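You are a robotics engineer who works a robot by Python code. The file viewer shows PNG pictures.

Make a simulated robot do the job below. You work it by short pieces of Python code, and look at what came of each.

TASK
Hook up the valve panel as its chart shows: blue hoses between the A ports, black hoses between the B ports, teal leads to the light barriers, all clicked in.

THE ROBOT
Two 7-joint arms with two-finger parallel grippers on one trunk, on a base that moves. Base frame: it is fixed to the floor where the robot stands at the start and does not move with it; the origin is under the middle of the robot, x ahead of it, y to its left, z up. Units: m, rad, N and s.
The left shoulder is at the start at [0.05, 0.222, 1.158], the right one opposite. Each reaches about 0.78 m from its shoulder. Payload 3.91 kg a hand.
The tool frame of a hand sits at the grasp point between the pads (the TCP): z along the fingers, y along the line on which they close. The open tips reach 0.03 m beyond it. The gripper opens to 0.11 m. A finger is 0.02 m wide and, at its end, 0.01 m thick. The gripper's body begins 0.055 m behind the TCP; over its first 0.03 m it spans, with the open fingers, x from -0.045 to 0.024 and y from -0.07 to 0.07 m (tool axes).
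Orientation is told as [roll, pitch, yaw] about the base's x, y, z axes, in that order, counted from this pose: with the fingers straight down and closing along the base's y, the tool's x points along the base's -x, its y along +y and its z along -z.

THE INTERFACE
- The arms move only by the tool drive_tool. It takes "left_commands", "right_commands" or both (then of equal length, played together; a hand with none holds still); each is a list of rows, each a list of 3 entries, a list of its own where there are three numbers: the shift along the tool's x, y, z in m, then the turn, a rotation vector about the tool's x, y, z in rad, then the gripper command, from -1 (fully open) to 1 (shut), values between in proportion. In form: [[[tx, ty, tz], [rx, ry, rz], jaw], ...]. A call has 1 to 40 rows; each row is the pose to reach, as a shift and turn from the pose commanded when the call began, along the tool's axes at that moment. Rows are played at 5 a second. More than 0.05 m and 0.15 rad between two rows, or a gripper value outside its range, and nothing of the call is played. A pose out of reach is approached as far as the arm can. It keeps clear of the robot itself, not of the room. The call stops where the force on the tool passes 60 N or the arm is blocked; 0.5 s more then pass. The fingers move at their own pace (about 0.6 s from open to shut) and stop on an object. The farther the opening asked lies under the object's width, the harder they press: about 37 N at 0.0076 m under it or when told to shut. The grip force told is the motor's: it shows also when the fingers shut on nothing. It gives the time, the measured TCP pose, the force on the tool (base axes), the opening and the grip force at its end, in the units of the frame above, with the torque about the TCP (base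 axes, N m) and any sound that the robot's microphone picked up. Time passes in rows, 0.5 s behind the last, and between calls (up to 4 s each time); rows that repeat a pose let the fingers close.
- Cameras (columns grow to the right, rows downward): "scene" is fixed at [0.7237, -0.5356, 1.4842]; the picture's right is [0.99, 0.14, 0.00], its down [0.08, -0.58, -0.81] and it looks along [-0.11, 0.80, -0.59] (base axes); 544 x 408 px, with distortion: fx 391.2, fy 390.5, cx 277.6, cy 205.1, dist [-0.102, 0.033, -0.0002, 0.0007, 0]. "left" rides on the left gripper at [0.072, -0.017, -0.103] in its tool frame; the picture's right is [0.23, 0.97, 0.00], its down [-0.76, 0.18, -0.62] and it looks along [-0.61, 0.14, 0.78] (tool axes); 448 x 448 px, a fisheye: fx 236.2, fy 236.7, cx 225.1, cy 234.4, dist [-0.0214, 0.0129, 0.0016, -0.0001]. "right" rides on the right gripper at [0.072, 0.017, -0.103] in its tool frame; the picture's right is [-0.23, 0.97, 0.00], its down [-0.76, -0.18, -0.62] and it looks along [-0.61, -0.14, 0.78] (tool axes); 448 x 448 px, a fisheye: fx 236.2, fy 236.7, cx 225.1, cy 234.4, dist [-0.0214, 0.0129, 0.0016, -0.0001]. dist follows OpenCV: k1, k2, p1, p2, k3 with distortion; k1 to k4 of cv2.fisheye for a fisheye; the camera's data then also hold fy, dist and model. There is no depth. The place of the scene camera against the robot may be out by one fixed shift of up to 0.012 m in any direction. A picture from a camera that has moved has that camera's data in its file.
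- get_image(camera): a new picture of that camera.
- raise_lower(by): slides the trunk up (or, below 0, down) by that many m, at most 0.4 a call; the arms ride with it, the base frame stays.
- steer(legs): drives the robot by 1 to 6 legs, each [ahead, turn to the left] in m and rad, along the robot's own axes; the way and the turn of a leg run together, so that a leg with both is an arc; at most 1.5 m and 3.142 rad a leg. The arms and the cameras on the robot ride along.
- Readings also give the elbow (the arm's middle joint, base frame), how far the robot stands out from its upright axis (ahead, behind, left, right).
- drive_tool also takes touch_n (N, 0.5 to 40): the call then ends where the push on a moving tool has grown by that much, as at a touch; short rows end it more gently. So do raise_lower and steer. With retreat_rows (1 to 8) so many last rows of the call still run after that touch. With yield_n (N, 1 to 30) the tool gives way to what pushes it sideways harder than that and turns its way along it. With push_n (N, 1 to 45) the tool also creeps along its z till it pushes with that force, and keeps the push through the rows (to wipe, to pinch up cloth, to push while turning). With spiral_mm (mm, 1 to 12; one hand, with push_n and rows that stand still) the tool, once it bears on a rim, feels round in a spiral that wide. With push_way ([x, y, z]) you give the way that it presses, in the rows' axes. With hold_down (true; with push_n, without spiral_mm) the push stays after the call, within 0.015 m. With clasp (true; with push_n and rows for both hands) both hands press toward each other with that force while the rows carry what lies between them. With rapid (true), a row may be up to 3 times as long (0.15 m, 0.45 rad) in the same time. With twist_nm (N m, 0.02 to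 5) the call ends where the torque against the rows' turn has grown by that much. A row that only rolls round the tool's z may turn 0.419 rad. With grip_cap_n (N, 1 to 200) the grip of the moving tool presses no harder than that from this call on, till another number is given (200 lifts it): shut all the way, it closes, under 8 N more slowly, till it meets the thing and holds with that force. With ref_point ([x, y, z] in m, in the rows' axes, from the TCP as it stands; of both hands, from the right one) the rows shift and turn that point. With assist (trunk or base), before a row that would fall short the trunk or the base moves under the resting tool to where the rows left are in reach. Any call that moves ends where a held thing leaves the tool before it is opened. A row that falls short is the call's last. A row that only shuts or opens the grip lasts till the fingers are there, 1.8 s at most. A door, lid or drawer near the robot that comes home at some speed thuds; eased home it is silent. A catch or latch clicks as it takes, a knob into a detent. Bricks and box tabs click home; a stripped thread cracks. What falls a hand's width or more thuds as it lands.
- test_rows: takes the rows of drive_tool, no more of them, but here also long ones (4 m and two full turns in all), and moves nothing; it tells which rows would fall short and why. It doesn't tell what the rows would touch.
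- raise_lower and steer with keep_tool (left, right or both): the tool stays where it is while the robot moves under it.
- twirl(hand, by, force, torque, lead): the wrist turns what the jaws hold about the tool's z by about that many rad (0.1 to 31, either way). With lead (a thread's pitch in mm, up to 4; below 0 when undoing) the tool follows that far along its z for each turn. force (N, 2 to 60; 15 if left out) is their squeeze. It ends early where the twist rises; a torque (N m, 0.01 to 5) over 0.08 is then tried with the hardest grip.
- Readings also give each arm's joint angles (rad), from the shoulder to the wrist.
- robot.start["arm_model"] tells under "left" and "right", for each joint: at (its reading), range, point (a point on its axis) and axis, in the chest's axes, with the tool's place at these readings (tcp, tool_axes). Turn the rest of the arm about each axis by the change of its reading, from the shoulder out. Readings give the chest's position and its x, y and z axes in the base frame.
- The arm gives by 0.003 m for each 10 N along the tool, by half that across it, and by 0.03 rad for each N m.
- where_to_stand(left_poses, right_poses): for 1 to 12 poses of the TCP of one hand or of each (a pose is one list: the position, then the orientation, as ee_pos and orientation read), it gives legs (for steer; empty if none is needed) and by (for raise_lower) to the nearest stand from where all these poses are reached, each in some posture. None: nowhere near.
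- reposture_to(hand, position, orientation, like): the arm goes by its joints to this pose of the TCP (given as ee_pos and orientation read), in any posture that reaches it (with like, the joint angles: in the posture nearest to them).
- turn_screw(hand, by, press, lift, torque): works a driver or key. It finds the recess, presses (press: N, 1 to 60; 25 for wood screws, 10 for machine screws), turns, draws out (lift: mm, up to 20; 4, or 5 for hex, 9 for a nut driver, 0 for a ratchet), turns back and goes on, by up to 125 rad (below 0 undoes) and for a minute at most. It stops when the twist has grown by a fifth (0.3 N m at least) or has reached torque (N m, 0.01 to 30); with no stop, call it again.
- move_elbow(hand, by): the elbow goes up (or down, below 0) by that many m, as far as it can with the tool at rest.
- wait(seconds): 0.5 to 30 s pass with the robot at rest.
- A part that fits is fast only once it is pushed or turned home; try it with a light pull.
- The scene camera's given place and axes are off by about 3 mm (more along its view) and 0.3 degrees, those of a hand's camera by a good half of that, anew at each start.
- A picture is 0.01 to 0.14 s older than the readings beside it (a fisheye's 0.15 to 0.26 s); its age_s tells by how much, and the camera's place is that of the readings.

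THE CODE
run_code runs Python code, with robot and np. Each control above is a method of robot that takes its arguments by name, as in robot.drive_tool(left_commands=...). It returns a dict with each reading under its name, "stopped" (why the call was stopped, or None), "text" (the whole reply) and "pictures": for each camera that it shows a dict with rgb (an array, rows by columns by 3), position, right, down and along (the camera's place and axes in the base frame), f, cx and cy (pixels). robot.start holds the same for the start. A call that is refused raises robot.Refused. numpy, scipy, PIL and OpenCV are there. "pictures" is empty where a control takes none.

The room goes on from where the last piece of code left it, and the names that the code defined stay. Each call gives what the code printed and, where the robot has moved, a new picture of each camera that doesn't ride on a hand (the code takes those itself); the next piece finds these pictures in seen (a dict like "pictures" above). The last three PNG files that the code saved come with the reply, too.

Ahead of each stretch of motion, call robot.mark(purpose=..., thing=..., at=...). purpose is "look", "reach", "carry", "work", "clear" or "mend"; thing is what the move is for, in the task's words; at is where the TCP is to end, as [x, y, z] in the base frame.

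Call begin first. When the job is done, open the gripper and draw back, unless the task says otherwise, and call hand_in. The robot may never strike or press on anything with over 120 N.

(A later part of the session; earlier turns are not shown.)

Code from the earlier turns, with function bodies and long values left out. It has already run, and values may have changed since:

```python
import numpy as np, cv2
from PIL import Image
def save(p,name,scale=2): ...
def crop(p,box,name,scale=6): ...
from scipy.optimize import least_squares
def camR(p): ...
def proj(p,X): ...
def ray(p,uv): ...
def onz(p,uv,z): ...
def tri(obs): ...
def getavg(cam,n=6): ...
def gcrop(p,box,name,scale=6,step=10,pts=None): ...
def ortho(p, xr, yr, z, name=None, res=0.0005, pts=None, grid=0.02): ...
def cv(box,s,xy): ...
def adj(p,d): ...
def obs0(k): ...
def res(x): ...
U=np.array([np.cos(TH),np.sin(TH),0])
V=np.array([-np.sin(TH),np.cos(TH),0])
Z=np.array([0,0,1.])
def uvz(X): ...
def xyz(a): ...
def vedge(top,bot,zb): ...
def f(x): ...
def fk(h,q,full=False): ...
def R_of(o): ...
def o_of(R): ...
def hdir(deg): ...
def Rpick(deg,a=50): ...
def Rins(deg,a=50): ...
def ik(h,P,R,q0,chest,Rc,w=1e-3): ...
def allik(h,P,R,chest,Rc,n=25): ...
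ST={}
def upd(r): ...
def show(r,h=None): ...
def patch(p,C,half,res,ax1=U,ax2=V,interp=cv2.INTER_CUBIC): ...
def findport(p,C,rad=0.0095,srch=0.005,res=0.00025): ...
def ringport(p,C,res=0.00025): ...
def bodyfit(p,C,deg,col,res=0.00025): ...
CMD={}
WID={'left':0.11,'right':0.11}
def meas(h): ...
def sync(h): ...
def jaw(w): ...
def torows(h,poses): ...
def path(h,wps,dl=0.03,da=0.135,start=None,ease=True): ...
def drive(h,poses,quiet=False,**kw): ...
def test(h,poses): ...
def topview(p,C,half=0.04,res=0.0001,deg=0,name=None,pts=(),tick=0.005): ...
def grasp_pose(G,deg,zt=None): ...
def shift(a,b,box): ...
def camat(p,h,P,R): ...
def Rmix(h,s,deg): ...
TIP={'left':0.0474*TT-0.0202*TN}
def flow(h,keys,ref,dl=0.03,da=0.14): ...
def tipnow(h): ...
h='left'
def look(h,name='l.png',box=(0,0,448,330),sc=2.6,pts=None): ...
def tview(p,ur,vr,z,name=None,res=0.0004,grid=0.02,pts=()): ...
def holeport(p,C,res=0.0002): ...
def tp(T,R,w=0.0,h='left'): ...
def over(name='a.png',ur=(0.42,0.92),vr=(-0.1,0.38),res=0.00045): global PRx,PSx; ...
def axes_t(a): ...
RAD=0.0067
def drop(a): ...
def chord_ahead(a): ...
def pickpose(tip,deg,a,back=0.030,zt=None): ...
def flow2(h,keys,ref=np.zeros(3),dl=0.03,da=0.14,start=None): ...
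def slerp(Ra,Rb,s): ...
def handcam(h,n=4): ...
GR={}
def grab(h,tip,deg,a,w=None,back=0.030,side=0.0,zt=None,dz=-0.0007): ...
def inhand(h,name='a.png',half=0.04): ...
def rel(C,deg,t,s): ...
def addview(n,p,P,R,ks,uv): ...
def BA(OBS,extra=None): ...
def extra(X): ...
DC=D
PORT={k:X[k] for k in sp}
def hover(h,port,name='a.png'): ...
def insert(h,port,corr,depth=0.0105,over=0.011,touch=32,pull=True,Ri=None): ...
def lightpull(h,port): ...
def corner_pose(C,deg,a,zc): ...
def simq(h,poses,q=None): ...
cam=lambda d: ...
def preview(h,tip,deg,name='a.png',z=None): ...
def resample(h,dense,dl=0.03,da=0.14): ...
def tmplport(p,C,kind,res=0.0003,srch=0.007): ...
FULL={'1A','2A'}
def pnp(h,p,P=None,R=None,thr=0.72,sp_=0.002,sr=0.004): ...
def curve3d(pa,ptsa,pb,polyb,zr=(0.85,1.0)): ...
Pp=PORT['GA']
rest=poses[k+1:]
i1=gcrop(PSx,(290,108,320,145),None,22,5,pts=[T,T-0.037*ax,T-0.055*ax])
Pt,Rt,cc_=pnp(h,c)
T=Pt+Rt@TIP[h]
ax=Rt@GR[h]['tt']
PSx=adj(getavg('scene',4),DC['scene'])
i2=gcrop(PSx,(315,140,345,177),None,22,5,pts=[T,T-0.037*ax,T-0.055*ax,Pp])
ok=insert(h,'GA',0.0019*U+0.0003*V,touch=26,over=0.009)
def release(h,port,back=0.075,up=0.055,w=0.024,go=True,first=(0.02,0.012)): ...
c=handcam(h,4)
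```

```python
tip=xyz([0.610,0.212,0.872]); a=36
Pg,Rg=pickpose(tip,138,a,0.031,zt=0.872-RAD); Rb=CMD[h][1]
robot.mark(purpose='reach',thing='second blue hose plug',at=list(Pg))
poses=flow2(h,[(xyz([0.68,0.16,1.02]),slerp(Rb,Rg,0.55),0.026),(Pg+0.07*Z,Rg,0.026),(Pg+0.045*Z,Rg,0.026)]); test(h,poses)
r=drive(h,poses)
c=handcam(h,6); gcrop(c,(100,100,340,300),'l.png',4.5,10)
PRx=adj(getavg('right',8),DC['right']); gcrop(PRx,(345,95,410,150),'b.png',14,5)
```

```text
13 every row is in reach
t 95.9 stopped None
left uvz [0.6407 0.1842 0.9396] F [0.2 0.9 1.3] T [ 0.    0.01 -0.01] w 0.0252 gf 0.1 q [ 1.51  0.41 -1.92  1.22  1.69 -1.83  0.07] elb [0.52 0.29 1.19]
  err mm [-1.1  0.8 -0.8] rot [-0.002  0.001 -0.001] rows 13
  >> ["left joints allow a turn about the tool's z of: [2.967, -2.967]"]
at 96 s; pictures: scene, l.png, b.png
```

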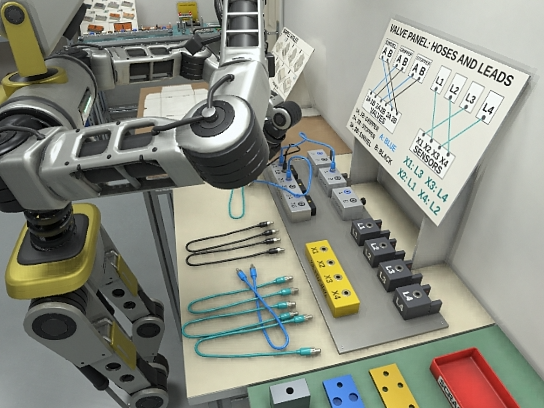

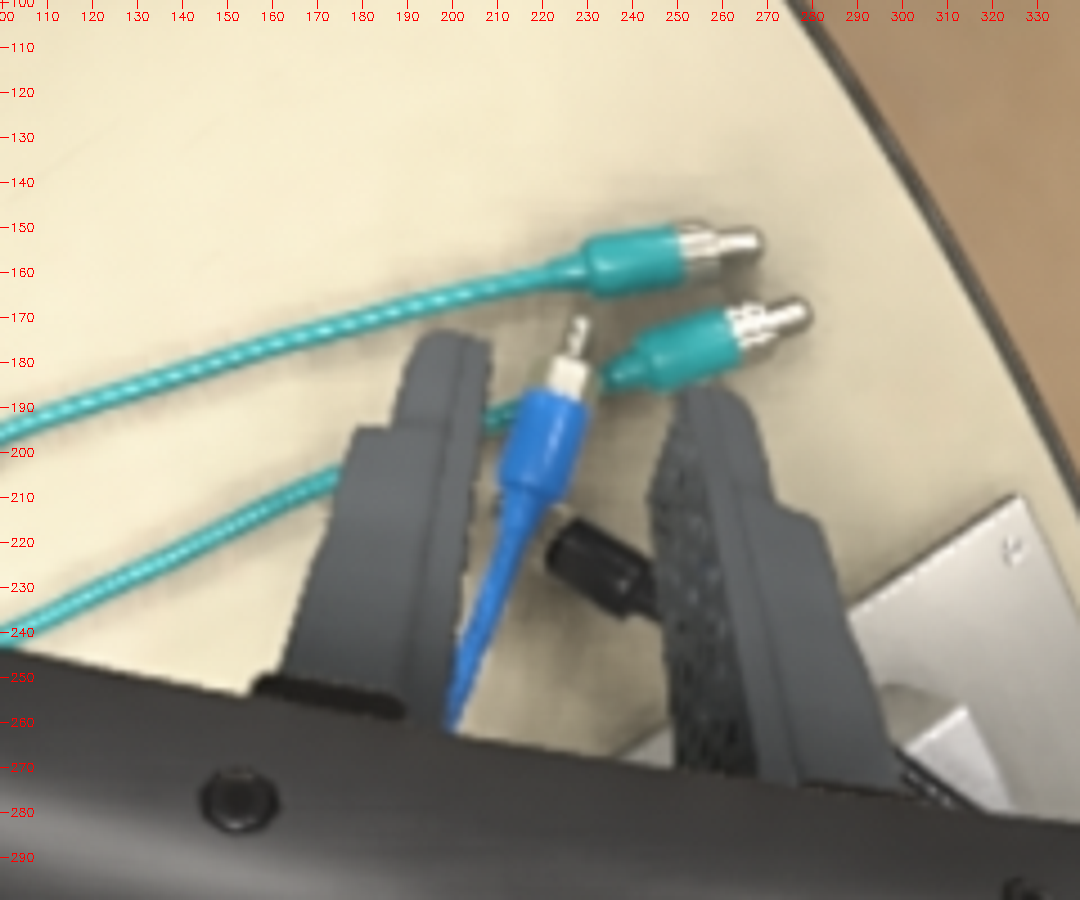

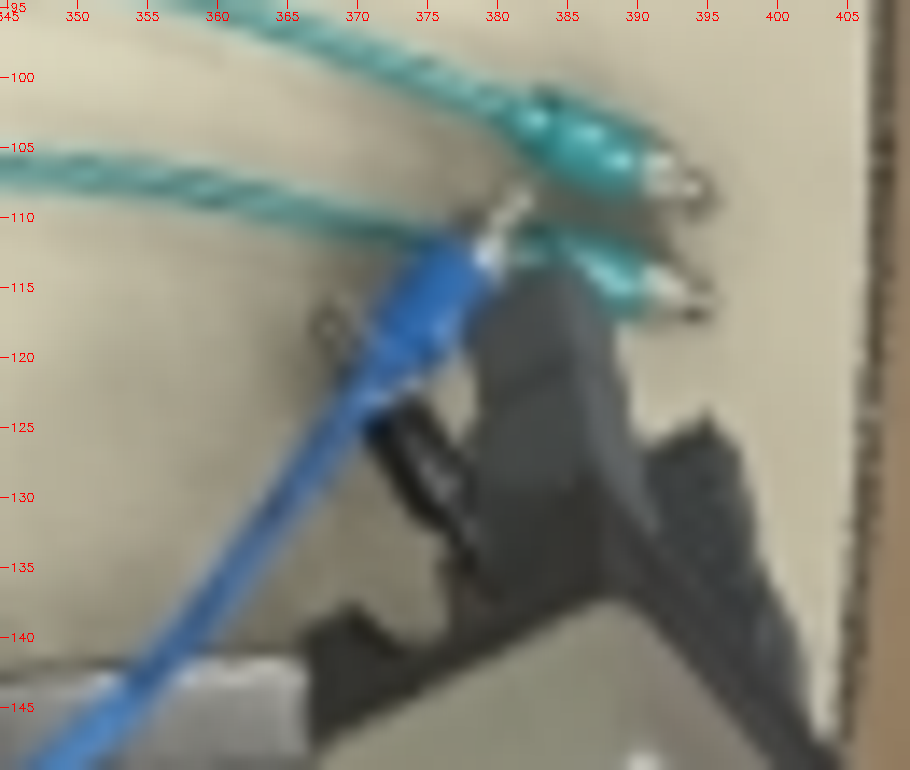

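```python
for n,a_,b_ in (('T1a',(269,153),(395.5,108.5)),('T1b',(279.5,169),(395.3,116.3)),('tip',(228.7,169.8),(382.7,107.8)),('front',(223.5,189.5),(377.7,113.8)),('rear',(217,209.5),(372.2,120.8)),('K1a front',(224.5,218),(372.5,124.5)),('K1a rear',(240,232),(376,131))):
    X_,e=tri([(c,np.array(a_)),(PRx,np.array(b_))]); print(n,uvz(X_),e)
Kb=curve3d(c,[(214,220),(208,236),(204,248),(200,259)],PRx,[(372,121),(364,131),(355,143),(347,149)],zr=(0.85,0.92))
```

```text
T1a [0.6127 0.2636 0.8523] [array([ 0.1, -0.5]), array([-0.1,  0.1])]
T1b [0.6314 0.2647 0.8509] [array([-0. , -0.2]), array([-0.1,  0. ])]
tip [0.6093 0.2177 0.8638] [array([ 0.1, -1. ]), array([-0.2,  0.3])]
front [0.6223 0.2044 0.8636] [array([-0. , -0.4]), array([-0.1,  0.1])]
rear [0.6358 0.1897 0.8646] [array([0.1, 1.7]), array([ 0.2, -0.6])]
K1a front [0.6451 0.1919 0.8621] [array([0.1, 1.3]), array([ 0.2, -0.5])]
K1a rear [0.6601 0.197  0.8683] [array([-0.2, -0.7]), array([-0.1,  0.2])]
(214, 220) [0.6407 0.1834 0.867 ] [370.6 122.7] 0.1
(208, 236) [0.6492 0.1721 0.87  ] [367.  127.1] 0.05
(204, 248) [0.6556 0.1641 0.8722] [364.5 130.5] 0.07
(200, 259) [0.6612 0.1567 0.8748] [362.2 133.5] 0.04
at 96 s; pictures: none, as the robot has not moved
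```

```python
tip=xyz([0.610,0.217,0.866]); c=preview(h,tip,133,z=0.866)
```

```text
hand-cmd [-0.4  0.6 -0.6]
at 96 s; pictures: a.png
```

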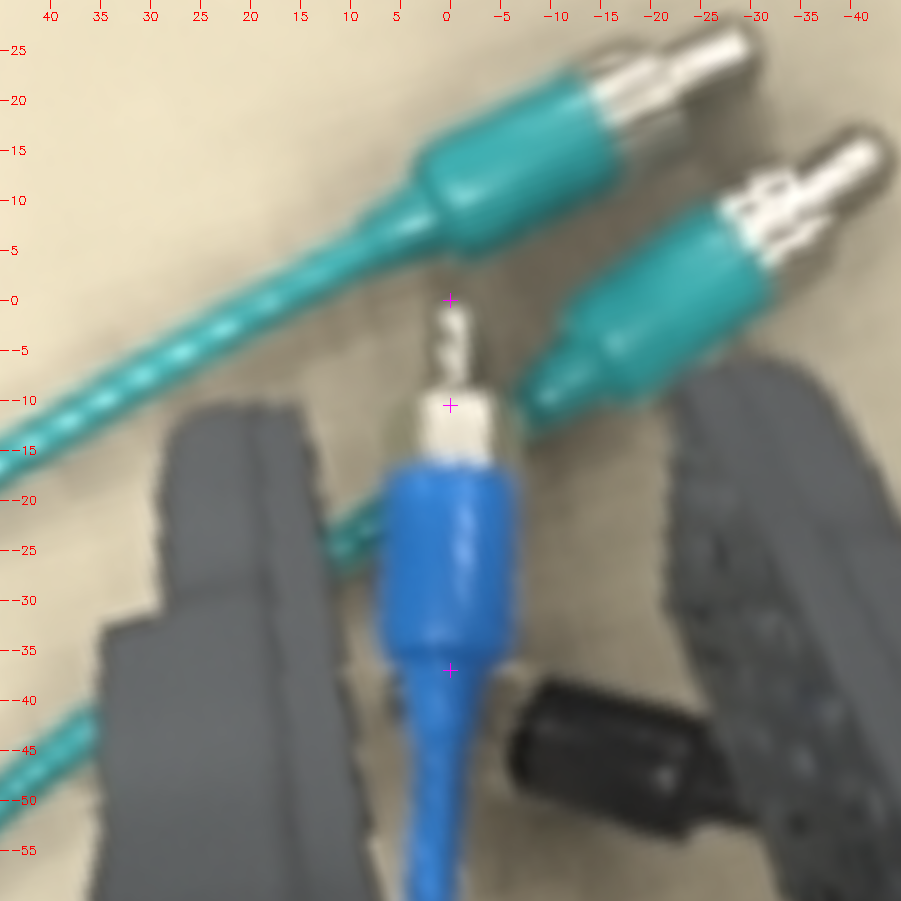

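```python
tip=rel(tip,133,0.3,-0.3)
r=grab(h,tip,131.5,38,w=0.024,back=0.030,zt=0.8612,dz=0); p=inhand(h)
PRx=adj(getavg('right',8),DC['right']); gcrop(PRx,(345,95,410,150),'b.png',14,5,pts=[tipnow(h)])
```

```text
t 97.4 stopped None
left uvz [0.6385 0.1854 0.8894] F [-0.1  0.7 -0.8] T [-0.   -0.01  0.  ] w 0.0244 gf 0.1 q [ 1.41  0.35 -1.96  1.15  1.59 -1.77 -0.03] elb [0.53 0.27 1.17]
  err mm [ 0.5 -0.4 -1.6] rot [ 0.003  0.002 -0.001] rows 6
  >> ["left joints allow a turn about the tool's z of: [2.967, -2.967]"]
t 98.0 stopped None
left uvz [0.6385 0.1854 0.8894] F [ 0.5 -0.1  0.6] T [-0.01 -0.01 -0.01] w 0.0125 gf 36.6 q [ 1.41  0.35 -1.96  1.15  1.59 -1.77 -0.03] elb [0.53 0.27 1.17]
  err mm [ 0.4 -0.3 -1.6] rot [0.004 0.    0.001] rows 1
  >> ["left joints allow a turn about the tool's z of: [2.967, -2.967]"]
at 98 s; pictures: scene, a.png, b.png
```

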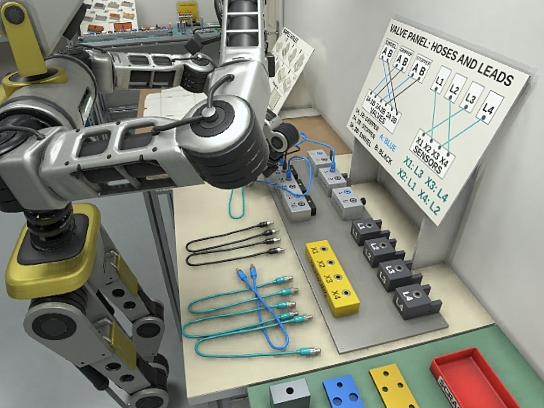

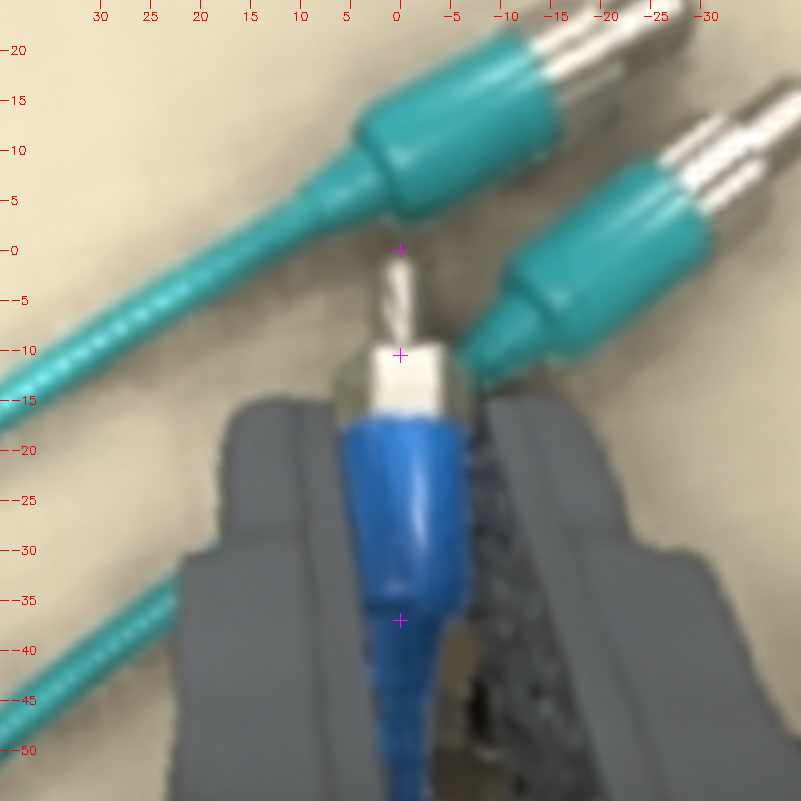

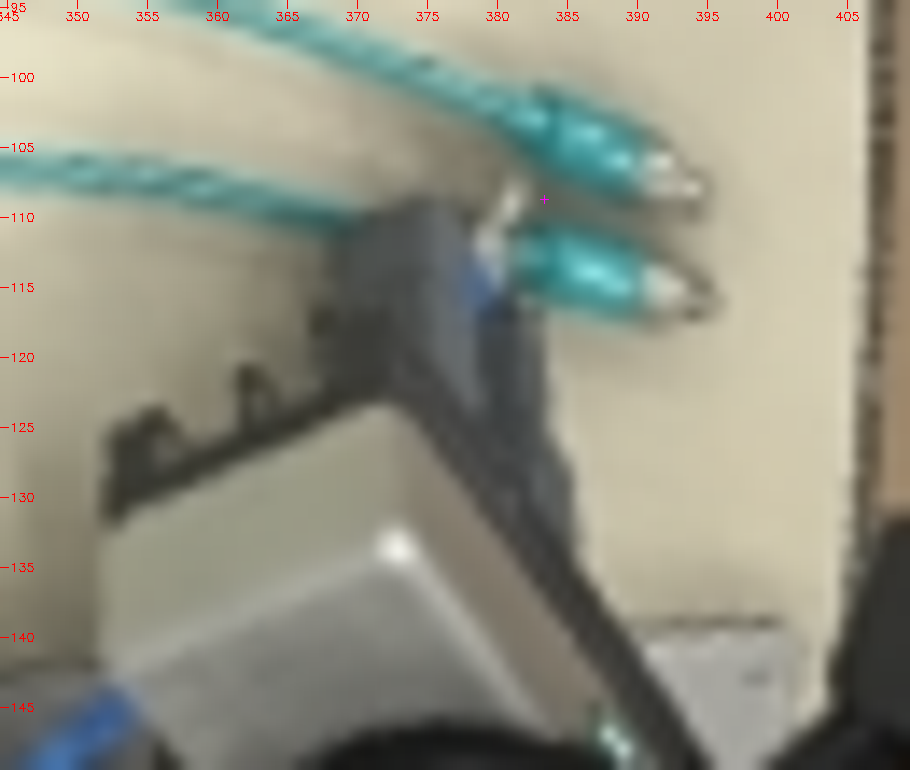

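```python
g=GR[h]; TIP[h]=TIP[h]+0.0005*g['tt']-0.0028*g['tn']; g['a']=47; g['tt'],g['tn']=axes_t(47)
Ri=Rins(0,47); Rj=Rins(-12,47); T0=tipnow(h); Rb=CMD[h][1]; Pp=PORT['SA']
keys=[(T0+0.035*Z-0.004*U,slerp(Rb,Rj,0.08),0),(xyz([0.59,0.135,0.94]),slerp(Rb,Rj,0.55),0),(xyz([0.635,0.04,0.955]),slerp(Rb,Rj,0.92),0),(xyz([0.73,0.0,0.96]),Rj,0),(xyz([0.83,0.0,0.955]),slerp(Rj,Ri,0.8),0),(Pp+0.032*Z-0.004*U,Ri,0),(Pp+0.015*Z,Ri,0)]
poses=flow2(h,keys,TIP[h]); test(h,poses)
def armgap(h,poses):
    o='right' if h=='left' else 'left'; ch=np.array(ST['chest position']); Rc=np.array(ST['chest axes']).T
    def pts(hh,q,w):
        p,R,pp,_=fk(hh,q,True); L=[(ch+Rc@(pp[3]+(pp[5]-pp[3])*s),0.05) for s in np.linspace(0,1,6)]; P=ch+Rc@p; R=Rc@R
        L+=[(P+R@np.array([0,0,-0.14]),0.045),(P+R@np.array([0.08,0,-0.115]),0.035)]+[(P+R@np.array([-0.005,y,-0.08]),0.035) for y in(-0.035,0,0.035)]+[(P+R@np.array([0,s*(w/2+0.006),z]),0.012) for s in(-1,1) for z in(-0.04,-0.01,0.02)]
        return L
    A_=pts(o,ST[o+'_joint angles'],WID[o]); q=np.array(ST[h+'_joint angles']); out=[]
    for P,R,w in poses:
        q,e=ik(h,P,R,q,ch,Rc); out.append(min(np.linalg.norm(a[0]-b[0])-a[1]-b[1] for a in A_ for b in pts(h,q,w)))
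    print('gap to other arm',np.round(out,2)); return min(out)
armgap(h,poses)
```

```text
21 every row is in reach
gap to other arm [0.17 0.15 0.14 0.13 0.12 0.11 0.11 0.1  0.09 0.09 0.08 0.06 0.05 0.03 0.03 0.03 0.05 0.08 0.1  0.1  0.1 ]
at 98 s; pictures: scene
```

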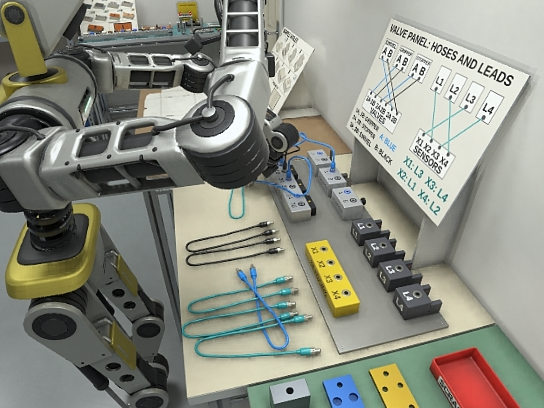

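```python
robot.mark(purpose='carry',thing='blue hose plug to STOPPER A',at=list(poses[-1][0]))
r=drive(h,poses)
def hover2(h,port,sb=(15,24,15,10)):
    c=handcam(h,4); Pt,Rt,cc=pnp(h,c); T=Pt+Rt@TIP[h]; ax=Rt@GR[h]['tt']; e=uvz(T-PORT[port])*1000; print('tip-port',e.round(1))
    gcrop(cc,(0,0,448,300),'l.png',2.4,20)
    i1=gcrop(cc,(190,125,270,245),None,7,10,pts=[PORT[port],T,T-0.037*ax])
    S=adj(getavg('scene',4),DC['scene']); x,y=proj(S,PORT[port])[0].round().astype(int)
    i2=gcrop(S,(x-15,y-32,x+15,y+10),None,20,5,pts=[T,T-0.037*ax,T-0.055*ax,PORT[port]]); Image.fromarray(np.hstack([i1,i2])).save('a.png')
    return e,cc
e,cc_=hover2(h,'SA'); over('b.png')
```

```text
t 102.5 stopped None
left uvz [0.8477 0.0138 0.9605] F [-0.4 -0.7 -0.8] T [ 0.01 -0.02  0.  ] w 0.0125 gf 36.8 q [ 1.41  0.2  -1.74  1.12  0.78 -0.96  1.25] elb [0.54 0.23 1.17]
  err mm [-0.8 -1.7 -1.1] rot [-0.001  0.002 -0.003] rows 21
  >> ["left joints allow a turn about the tool's z of: [4.538, -2.618]"]
pnp [('WB', 0.75), ('GB', 0.91), ('SA', 0.92), ('SB', 0.94)] vs cmd mm [-1.2 -0.6 -2.6] mrad [-0.1  0.3  0.7] res [0.08 0.01 0.05 0.04] sd [0.5 0.2 0.3]
tip-port [-1.2 -0.6 12.4]
at 103 s; pictures: scene, l.png, a.png, b.png
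```

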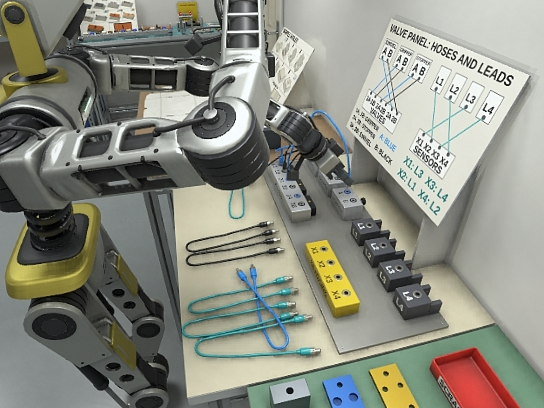

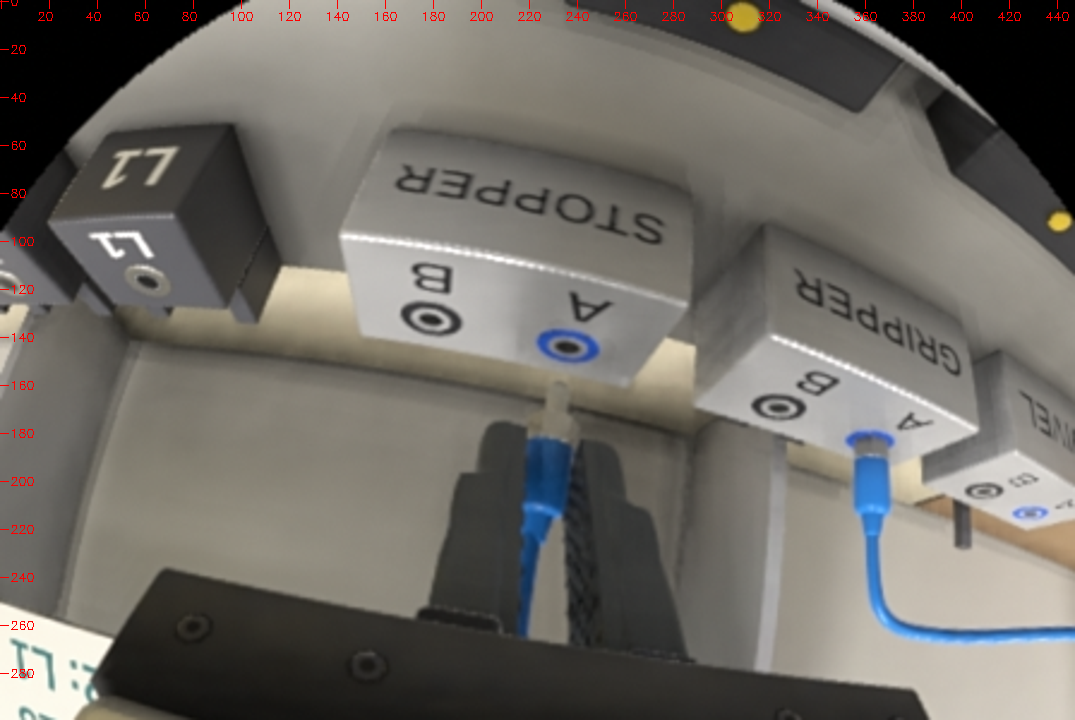

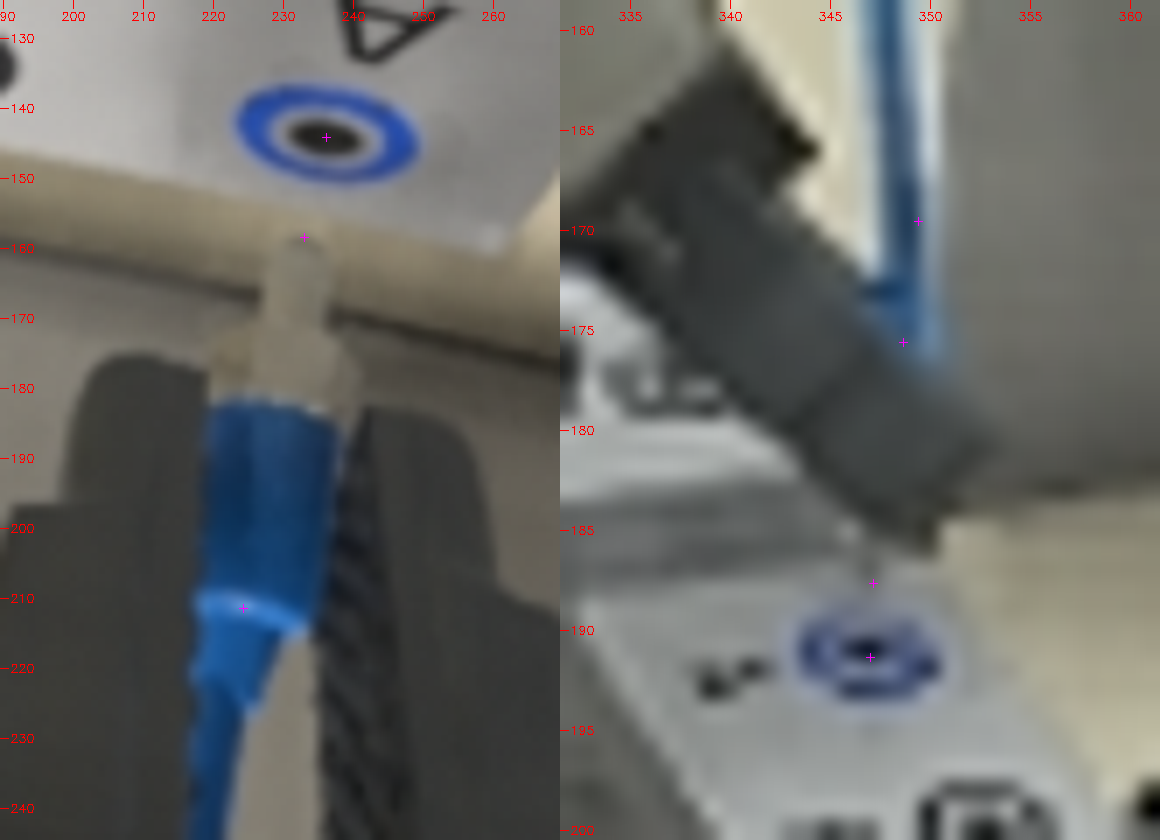

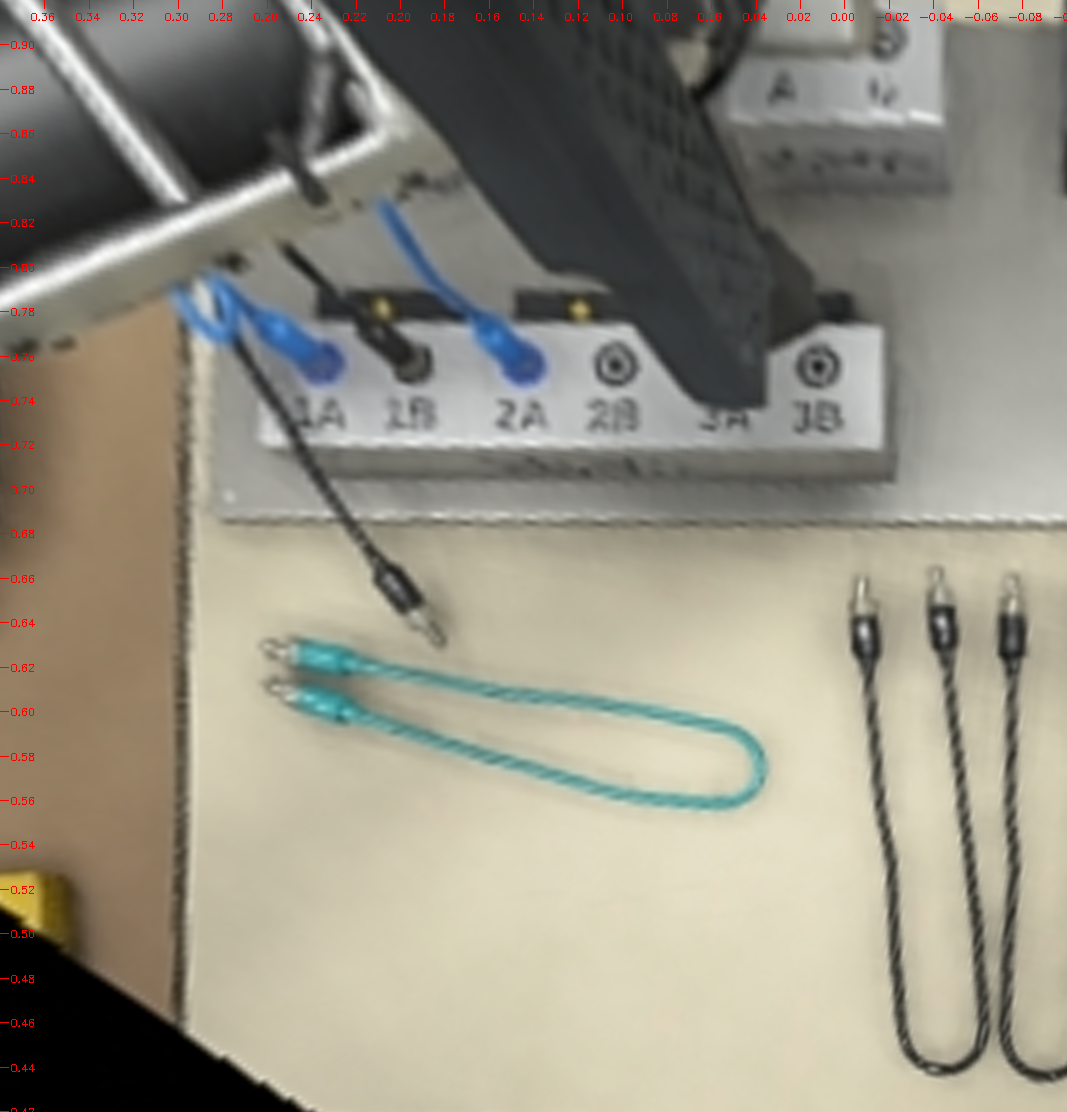

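```python
ok=insert(h,'SA',0.0017*U+0.0007*V,touch=26,over=0.009); print(ok)
gcrop(getavg(h,4),(170,100,300,250),'a.png',6,10)
if ok:
    FULL.add('SA'); r=release(h,'SA',back=0.11,up=0.06,first=(0.02,0.015))
    over('b.png'); c=handcam(h,4); gcrop(c,(0,0,448,330),'l.png',2.6,20)
```

```text
t 105.1 stopped None
left uvz [0.8486 0.0157 0.936 ] F [-5.7  1.9 15.7] T [ 0.04 -0.01  0.02] w 0.0124 gf 36.8 q [ 1.35  0.18 -1.74  1.05  0.74 -0.91  1.25] elb [0.53 0.22 1.16]
  err mm [-1.7 -0.6  8.9] rot [ 0.    -0.008  0.   ] rows 12
  >> ["left joints allow a turn about the tool's z of: [4.538, -2.618]", 'heard: snap']
PRESS tip-port [  0.4   0.1 -10.4] snap True
t 106.1 stopped None
left uvz [0.8489 0.0158 0.9363] F [ 0.6 -1.9 -5.3] T [-0.06  0.04 -0.06] w 0.0124 gf 37.2 q [ 1.36  0.18 -1.73  1.06  0.75 -0.92  1.25] elb [0.54 0.22 1.15]
  err mm [-0.4 -0.1 -4.7] rot [-0.001  0.005  0.   ] rows 4
  >> ["left joints allow a turn about the tool's z of: [4.538, -2.618]"]
PULL F -5.3 rise mm 0.3 tip-port [  0.2   0.3 -10.4]
True
t 108.2 stopped None
left uvz [0.7394 0.017  0.9963] F [ 0.7 -0.2 -1. ] T [-0.01  0.01 -0.02] w 0.0245 gf 0.0 q [ 1.48  0.41 -1.74  1.73  0.68 -1.26  1.53] elb [0.52 0.29 1.19]
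  err mm [ 0.   1.1 -0.1] rot [-0.005 -0.005 -0.003] rows 9
  >> ["left joints allow a turn about the tool's z of: [5.061, -2.618]"]
at 108 s; pictures: scene, a.png, b.png, l.png
```

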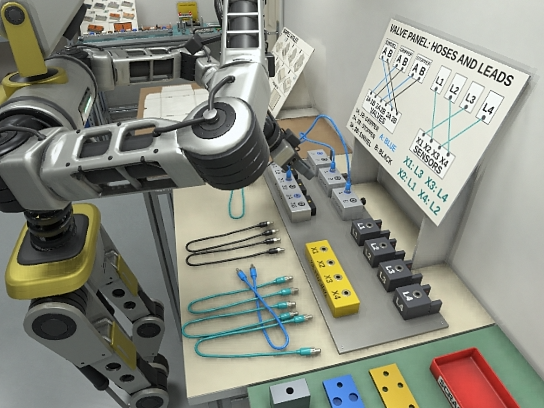

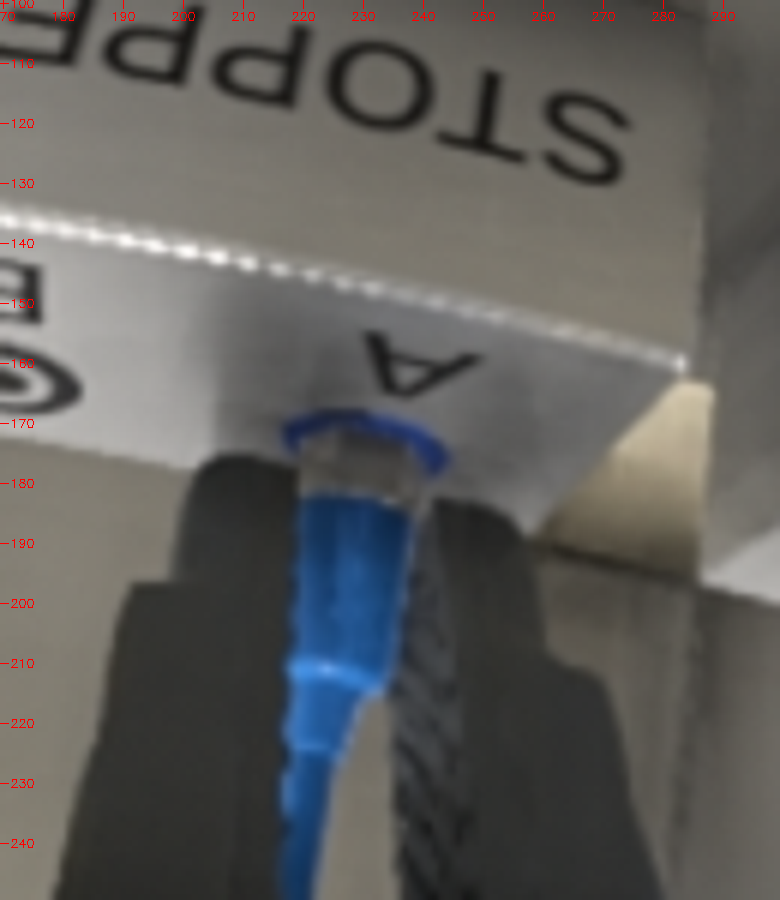

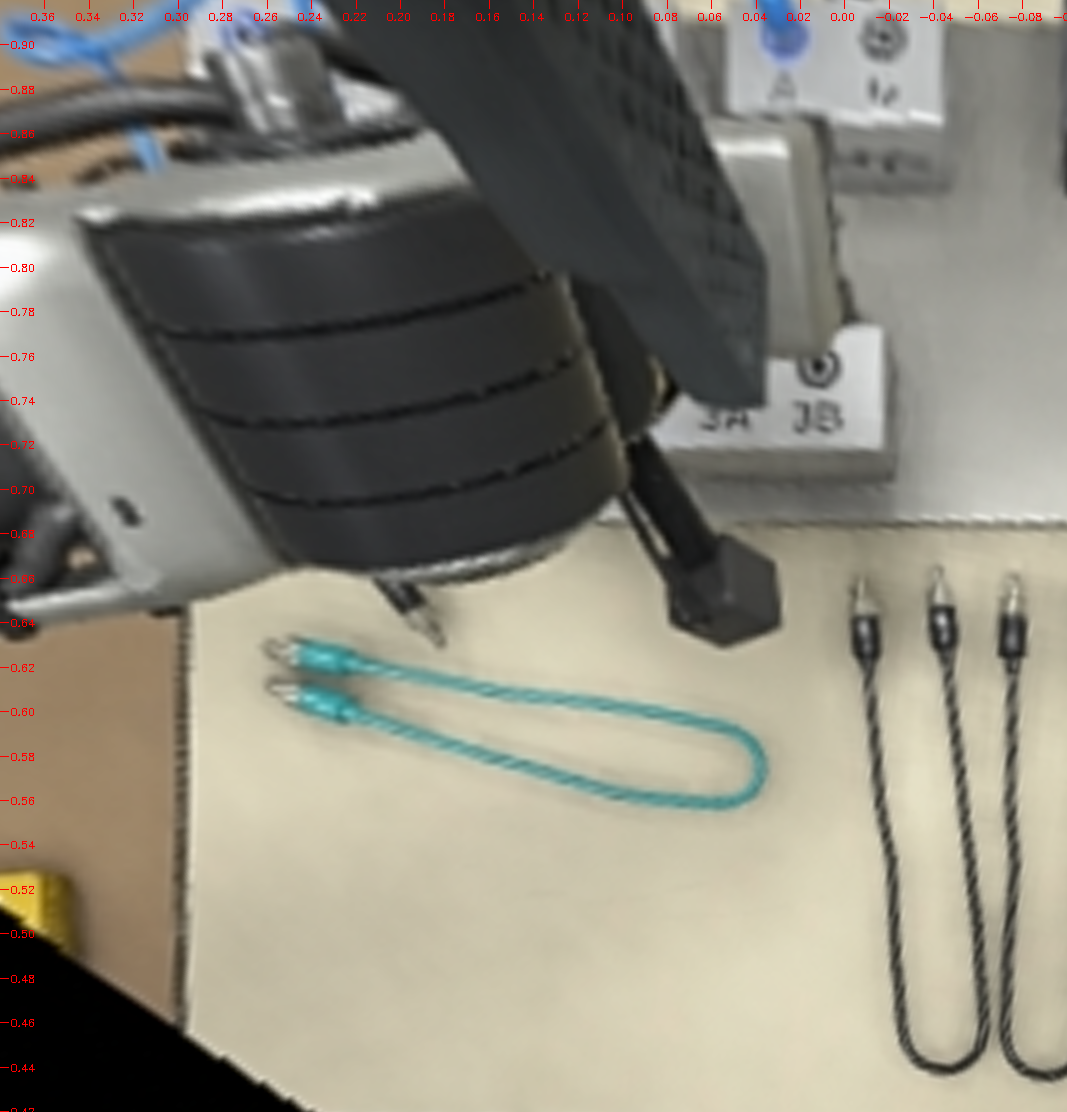

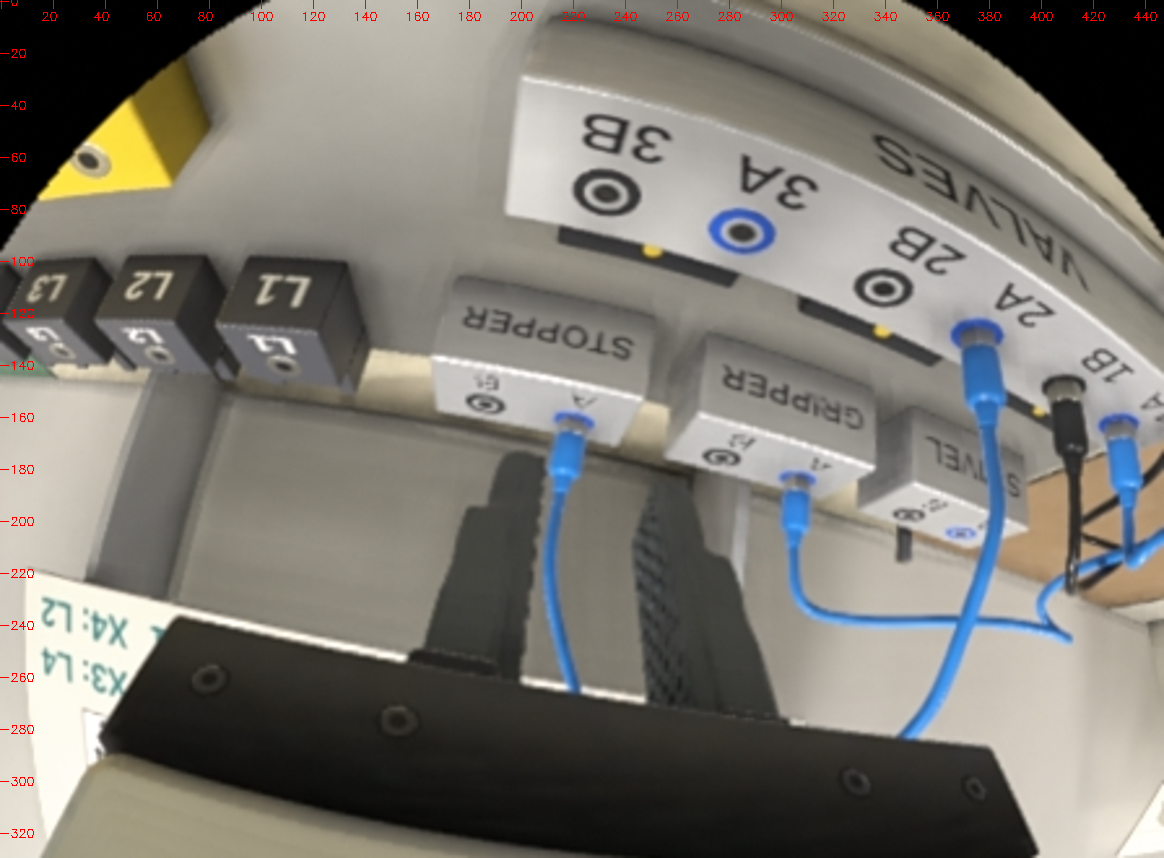

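```python
tip=xyz([0.630,0.182,0.8565]); Rg=Rpick(-153,30); Rb=CMD[h][1]
Pg=tip-0.036*hdir(-153); Pg[2]=0.893
robot.mark(purpose='reach',thing='black hose plug',at=list(Pg))
poses=flow2(h,[(xyz([0.665,0.05,0.995]),slerp(Rb,Rg,0.12),0.024),(xyz([0.635,0.16,0.985]),slerp(Rb,Rg,0.6),0.024),(Pg+0.06*Z,Rg,0.024),(Pg+0.04*Z,Rg,0.024)]); test(h,poses); armgap(h,poses)
r=drive(h,poses)
c=handcam(h,6); gcrop(c,(100,100,340,300),'l.png',4.5,10)
PRx=adj(getavg('right',8),DC['right']); gcrop(PRx,(345,95,410,150),'b.png',14,5)
```

```text
14 every row is in reach
gap to other arm [0.03 0.04 0.05 0.07 0.09 0.12 0.15 0.18 0.19 0.2  0.22 0.23 0.23 0.23]
t 111.3 stopped None
left uvz [0.6624 0.1984 0.9317] F [-0.2  0.3 -0.7] T [ 0.    0.03 -0.01] w 0.0245 gf 0.0 q [ 1.35  0.64 -1.61  1.1   1.91 -1.67  0.9 ] elb [0.49 0.35 1.16]
  err mm [ 0.3  0.1 -1.3] rot [-0.003  0.002 -0.001] rows 14
  >> ["left joints allow a turn about the tool's z of: [3.84, -2.094]"]
at 111 s; pictures: scene, l.png, b.png
```

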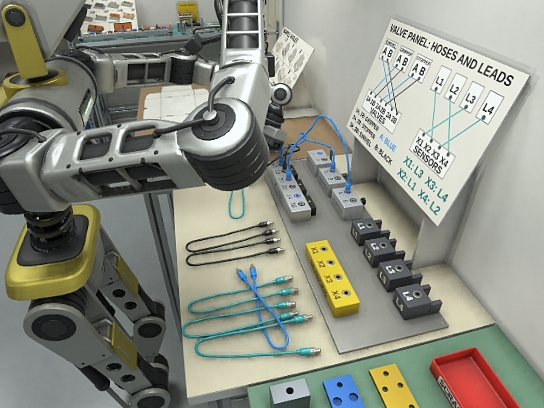

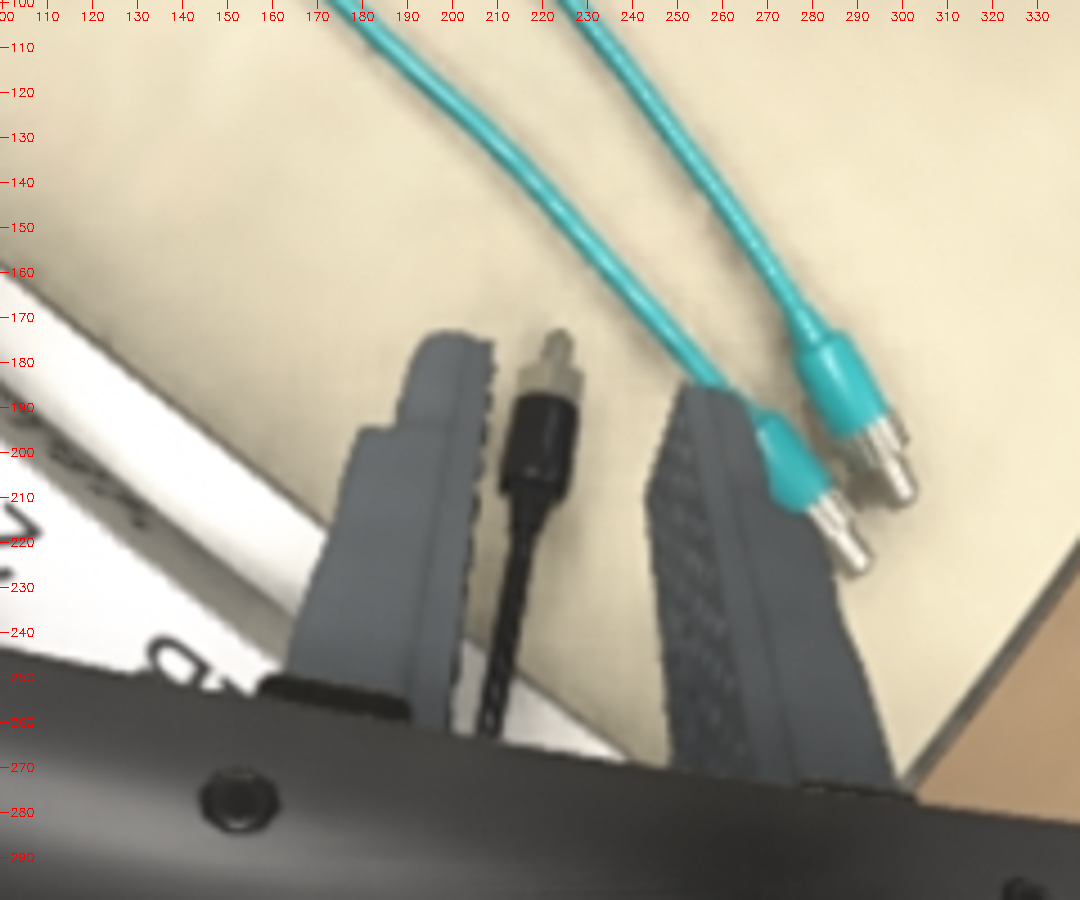

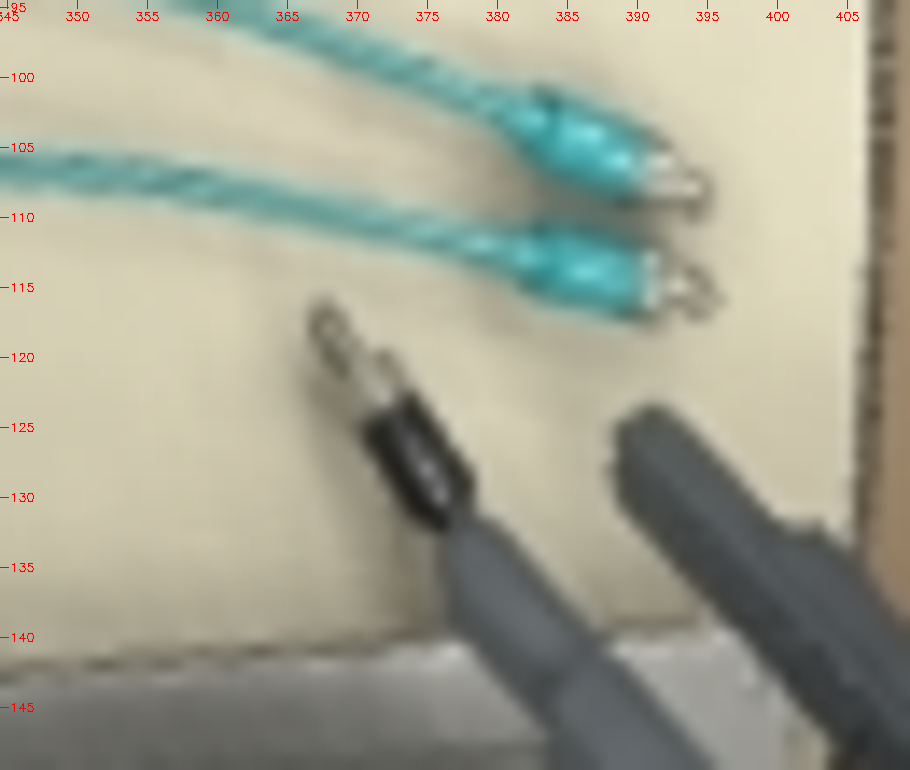

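```python
sh=np.mean([np.array(b_)-proj(PRx,onz(c,a_,0.8565))[0] for a_,b_ in (((289.5,223),(394.3,115.6)),((300,207.5),(393.5,108.3)),((288,185),(386.7,104.7)))],0); print(sh)
def fitplug(obs,x0,tipz=None):
    def f(x):
        t=hdir(x[3])*np.cos(np.radians(x[4]))-Z*np.sin(np.radians(x[4])); T=xyz(x[:3]); r=[]
        for p,s,uv,sg in obs: r+=list((proj(p,T-s*t)[0]-uv)/sg)
        if tipz is not None: r.append(((T-0.003*t)[2]-tipz)/0.001)
        return r
    s=least_squares(f,x0,x_scale=[.001,.001,.001,1,1]); print(s.x,np.round(s.fun,1)); return s.x
obs=[(c,0.003,(223.6,176),.4),(c,0.0275,(219.3,198.5),.5),(c,0.045,(216.3,217),1),(PRx,0.003,np.array((367.8,117.5))-sh,.4),(PRx,0.0275,np.array((374.4,127.3))-sh,.3)]
x=fitplug(obs,[0.63,0.182,0.853,-153,25]); x=fitplug(obs,[0.63,0.182,0.853,-153,25],0.8535)
```

```text
[ 0.1066 -0.3169]
[   0.6321    0.1837    0.8508 -155.4589   34.9106] [ 0.3 -0.2  0.6 -0.  -0.  -0.2 -0.2  1.1 -0.8  0.5]
[   0.6321    0.1837    0.8513 -155.4676   34.8444] [ 0.3 -0.4  0.5 -0.1 -0.  -0.1  0.   1.3 -0.5  0.7 -0.5]
at 111 s; pictures: none, as the robot has not moved
```

```python
def grab3(h,T,deg,tilt,aeff,w=0.024,back=0.030,ov=0.0072):
    tt,tn=axes_t(aeff); tipv=(back+chord_ahead(aeff))*tt-(drop(aeff)-ov)*tn; Rg=Rpick(deg,aeff-tilt); Pg=np.array(T)-Rg@tipv
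    r=drive(h,flow2(h,[(Pg+0.02*Z,Rg,w),(Pg,Rg,w)],dl=0.012))
    F=r[h+'_contact_force']
    if r['stopped'] or np.linalg.norm(F)>6: print('NOT CLOSING'); return None
    r=drive(h,[(Pg,Rg,0.0)]); TIP[h]=tipv; GR[h]=dict(a=aeff,deg=deg,tt=tt,tn=tn); return r
r=grab3(h,xyz(x[:3]),-155.5,34,56); p=inhand(h)
```

```text
t 112.8 stopped None
left uvz [0.6592 0.1962 0.8913] F [0.6 0.4 1.3] T [0.01 0.01 0.01] w 0.0245 gf 0.1 q [ 1.3   0.67 -1.63  1.22  1.77 -1.51  0.94] elb [0.48 0.36 1.15]
  err mm [ 1.1  0.7 -0.8] rot [ 0.002  0.002 -0.003] rows 6
  >> ["left joints allow a turn about the tool's z of: [3.84, -2.094]"]
t 113.5 stopped None
left uvz [0.6593 0.1961 0.8913] F [-0.2  0.2 -0.4] T [ 0.01 -0.04  0.01] w 0.0121 gf 36.7 q [ 1.3   0.67 -1.63  1.22  1.77 -1.51  0.94] elb [0.48 0.36 1.15]
  err mm [ 1.1  0.6 -0.8] rot [ 0.001  0.002 -0.002] rows 1
  >> ["left joints allow a turn about the tool's z of: [3.84, -2.094]"]
at 113 s; pictures: scene, a.png
```

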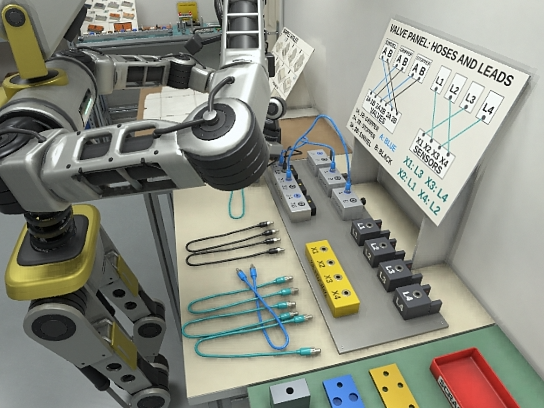

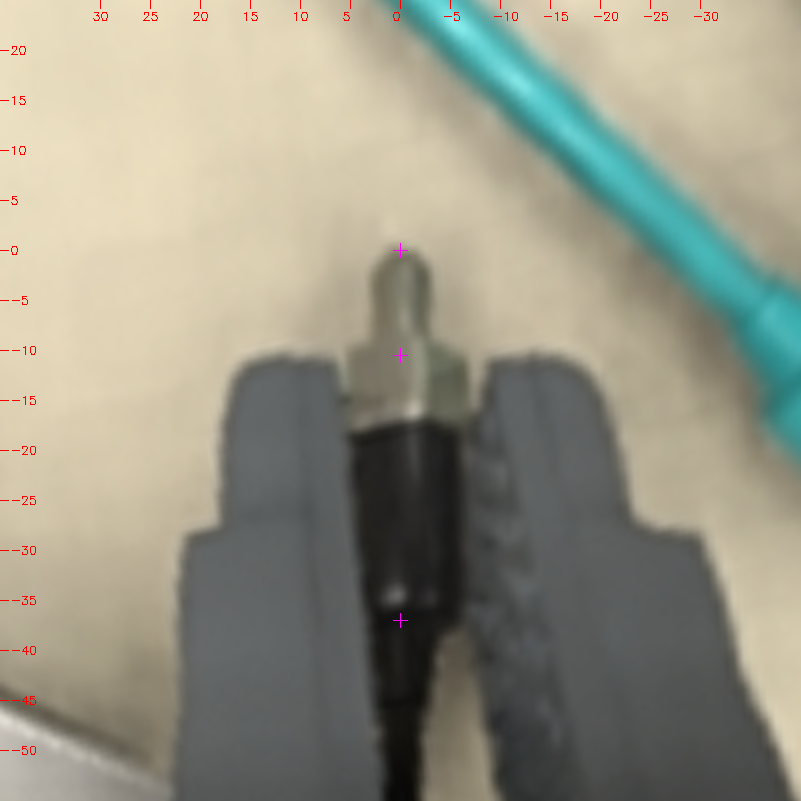

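```python
GP=np.array([[x_,y_,z_] for x_ in(-0.026,0.024) for y_ in(-0.065,0.065) for z_ in(-0.055,-0.085,-0.11)]+[[-0.046,y_,z_] for y_ in(-0.027,0.027) for z_ in(-0.055,-0.105)]+[[0.045*np.cos(a_),0.045*np.sin(a_),z_] for a_ in np.arange(0,6.28,0.785) for z_ in(-0.13,-0.19,-0.23)]+[[0.08+dx,dy,-0.115+dz] for dx in(-.018,.018) for dy in(-.032,.032) for dz in(-.018,.018)]+[[x_,y_,0.03] for x_ in(-.01,.01) for y_ in(-.022,.022)])
def clear(poses):
    cg=[];lo=[]
    for P,R,w in poses:
        Q=uvz(P+GP@R.T); ul=np.where(Q[:,2]>1.005,0.915+np.maximum(Q[:,2]-1.015,0)*0.332,np.where((abs(Q[:,1]-0.119)<0.015)|(abs(Q[:,1]+0.241)<0.015),0.924,0.96))
        ul=np.where((Q[:,1]>0.18)|(Q[:,1]<-0.30),1.0,ul); cg.append((ul-Q[:,0]).min()); lo.append(Q[:-4,2].min())
    print('chart gap',np.round(cg,3)); print('lowest body',np.round(lo,3))
g=GR[h]; g['a']=55; g['tt'],g['tn']=axes_t(55)
Ri=Rins(-36,55); T0=tipnow(h); Rb=CMD[h][1]; Pp=PORT['GB']; dd=hdir(-36)
keys=[(T0+0.04*Z+0.004*V,slerp(Rb,Ri,0.1),0),(xyz([0.645,0.265,0.975]),slerp(Rb,Ri,0.55),0),(xyz([0.73,0.285,1.04]),slerp(Rb,Ri,0.95),0),(xyz([0.815,0.19,1.03]),Ri,0),(Pp+0.07*Z-0.012*dd,Ri,0),(Pp+0.016*Z,Ri,0)]
poses=flow2(h,keys,TIP[h]); test(h,poses); clear(poses)
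```

```text
22 every row is in reach
chart gap [0.183 0.207 0.226 0.246 0.307 0.31  0.305 0.292 0.274 0.252 0.228 0.207 0.189 0.127 0.111 0.071 0.057 0.044 0.055 0.04  0.035 0.035]
lowest body [0.959 0.989 1.014 1.035 1.051 1.065 1.082 1.1   1.114 1.116 1.113 1.11  1.106 1.101 1.095 1.085 1.071 1.053 1.027 0.998 0.987 0.986]
at 113 s; pictures: scene
```

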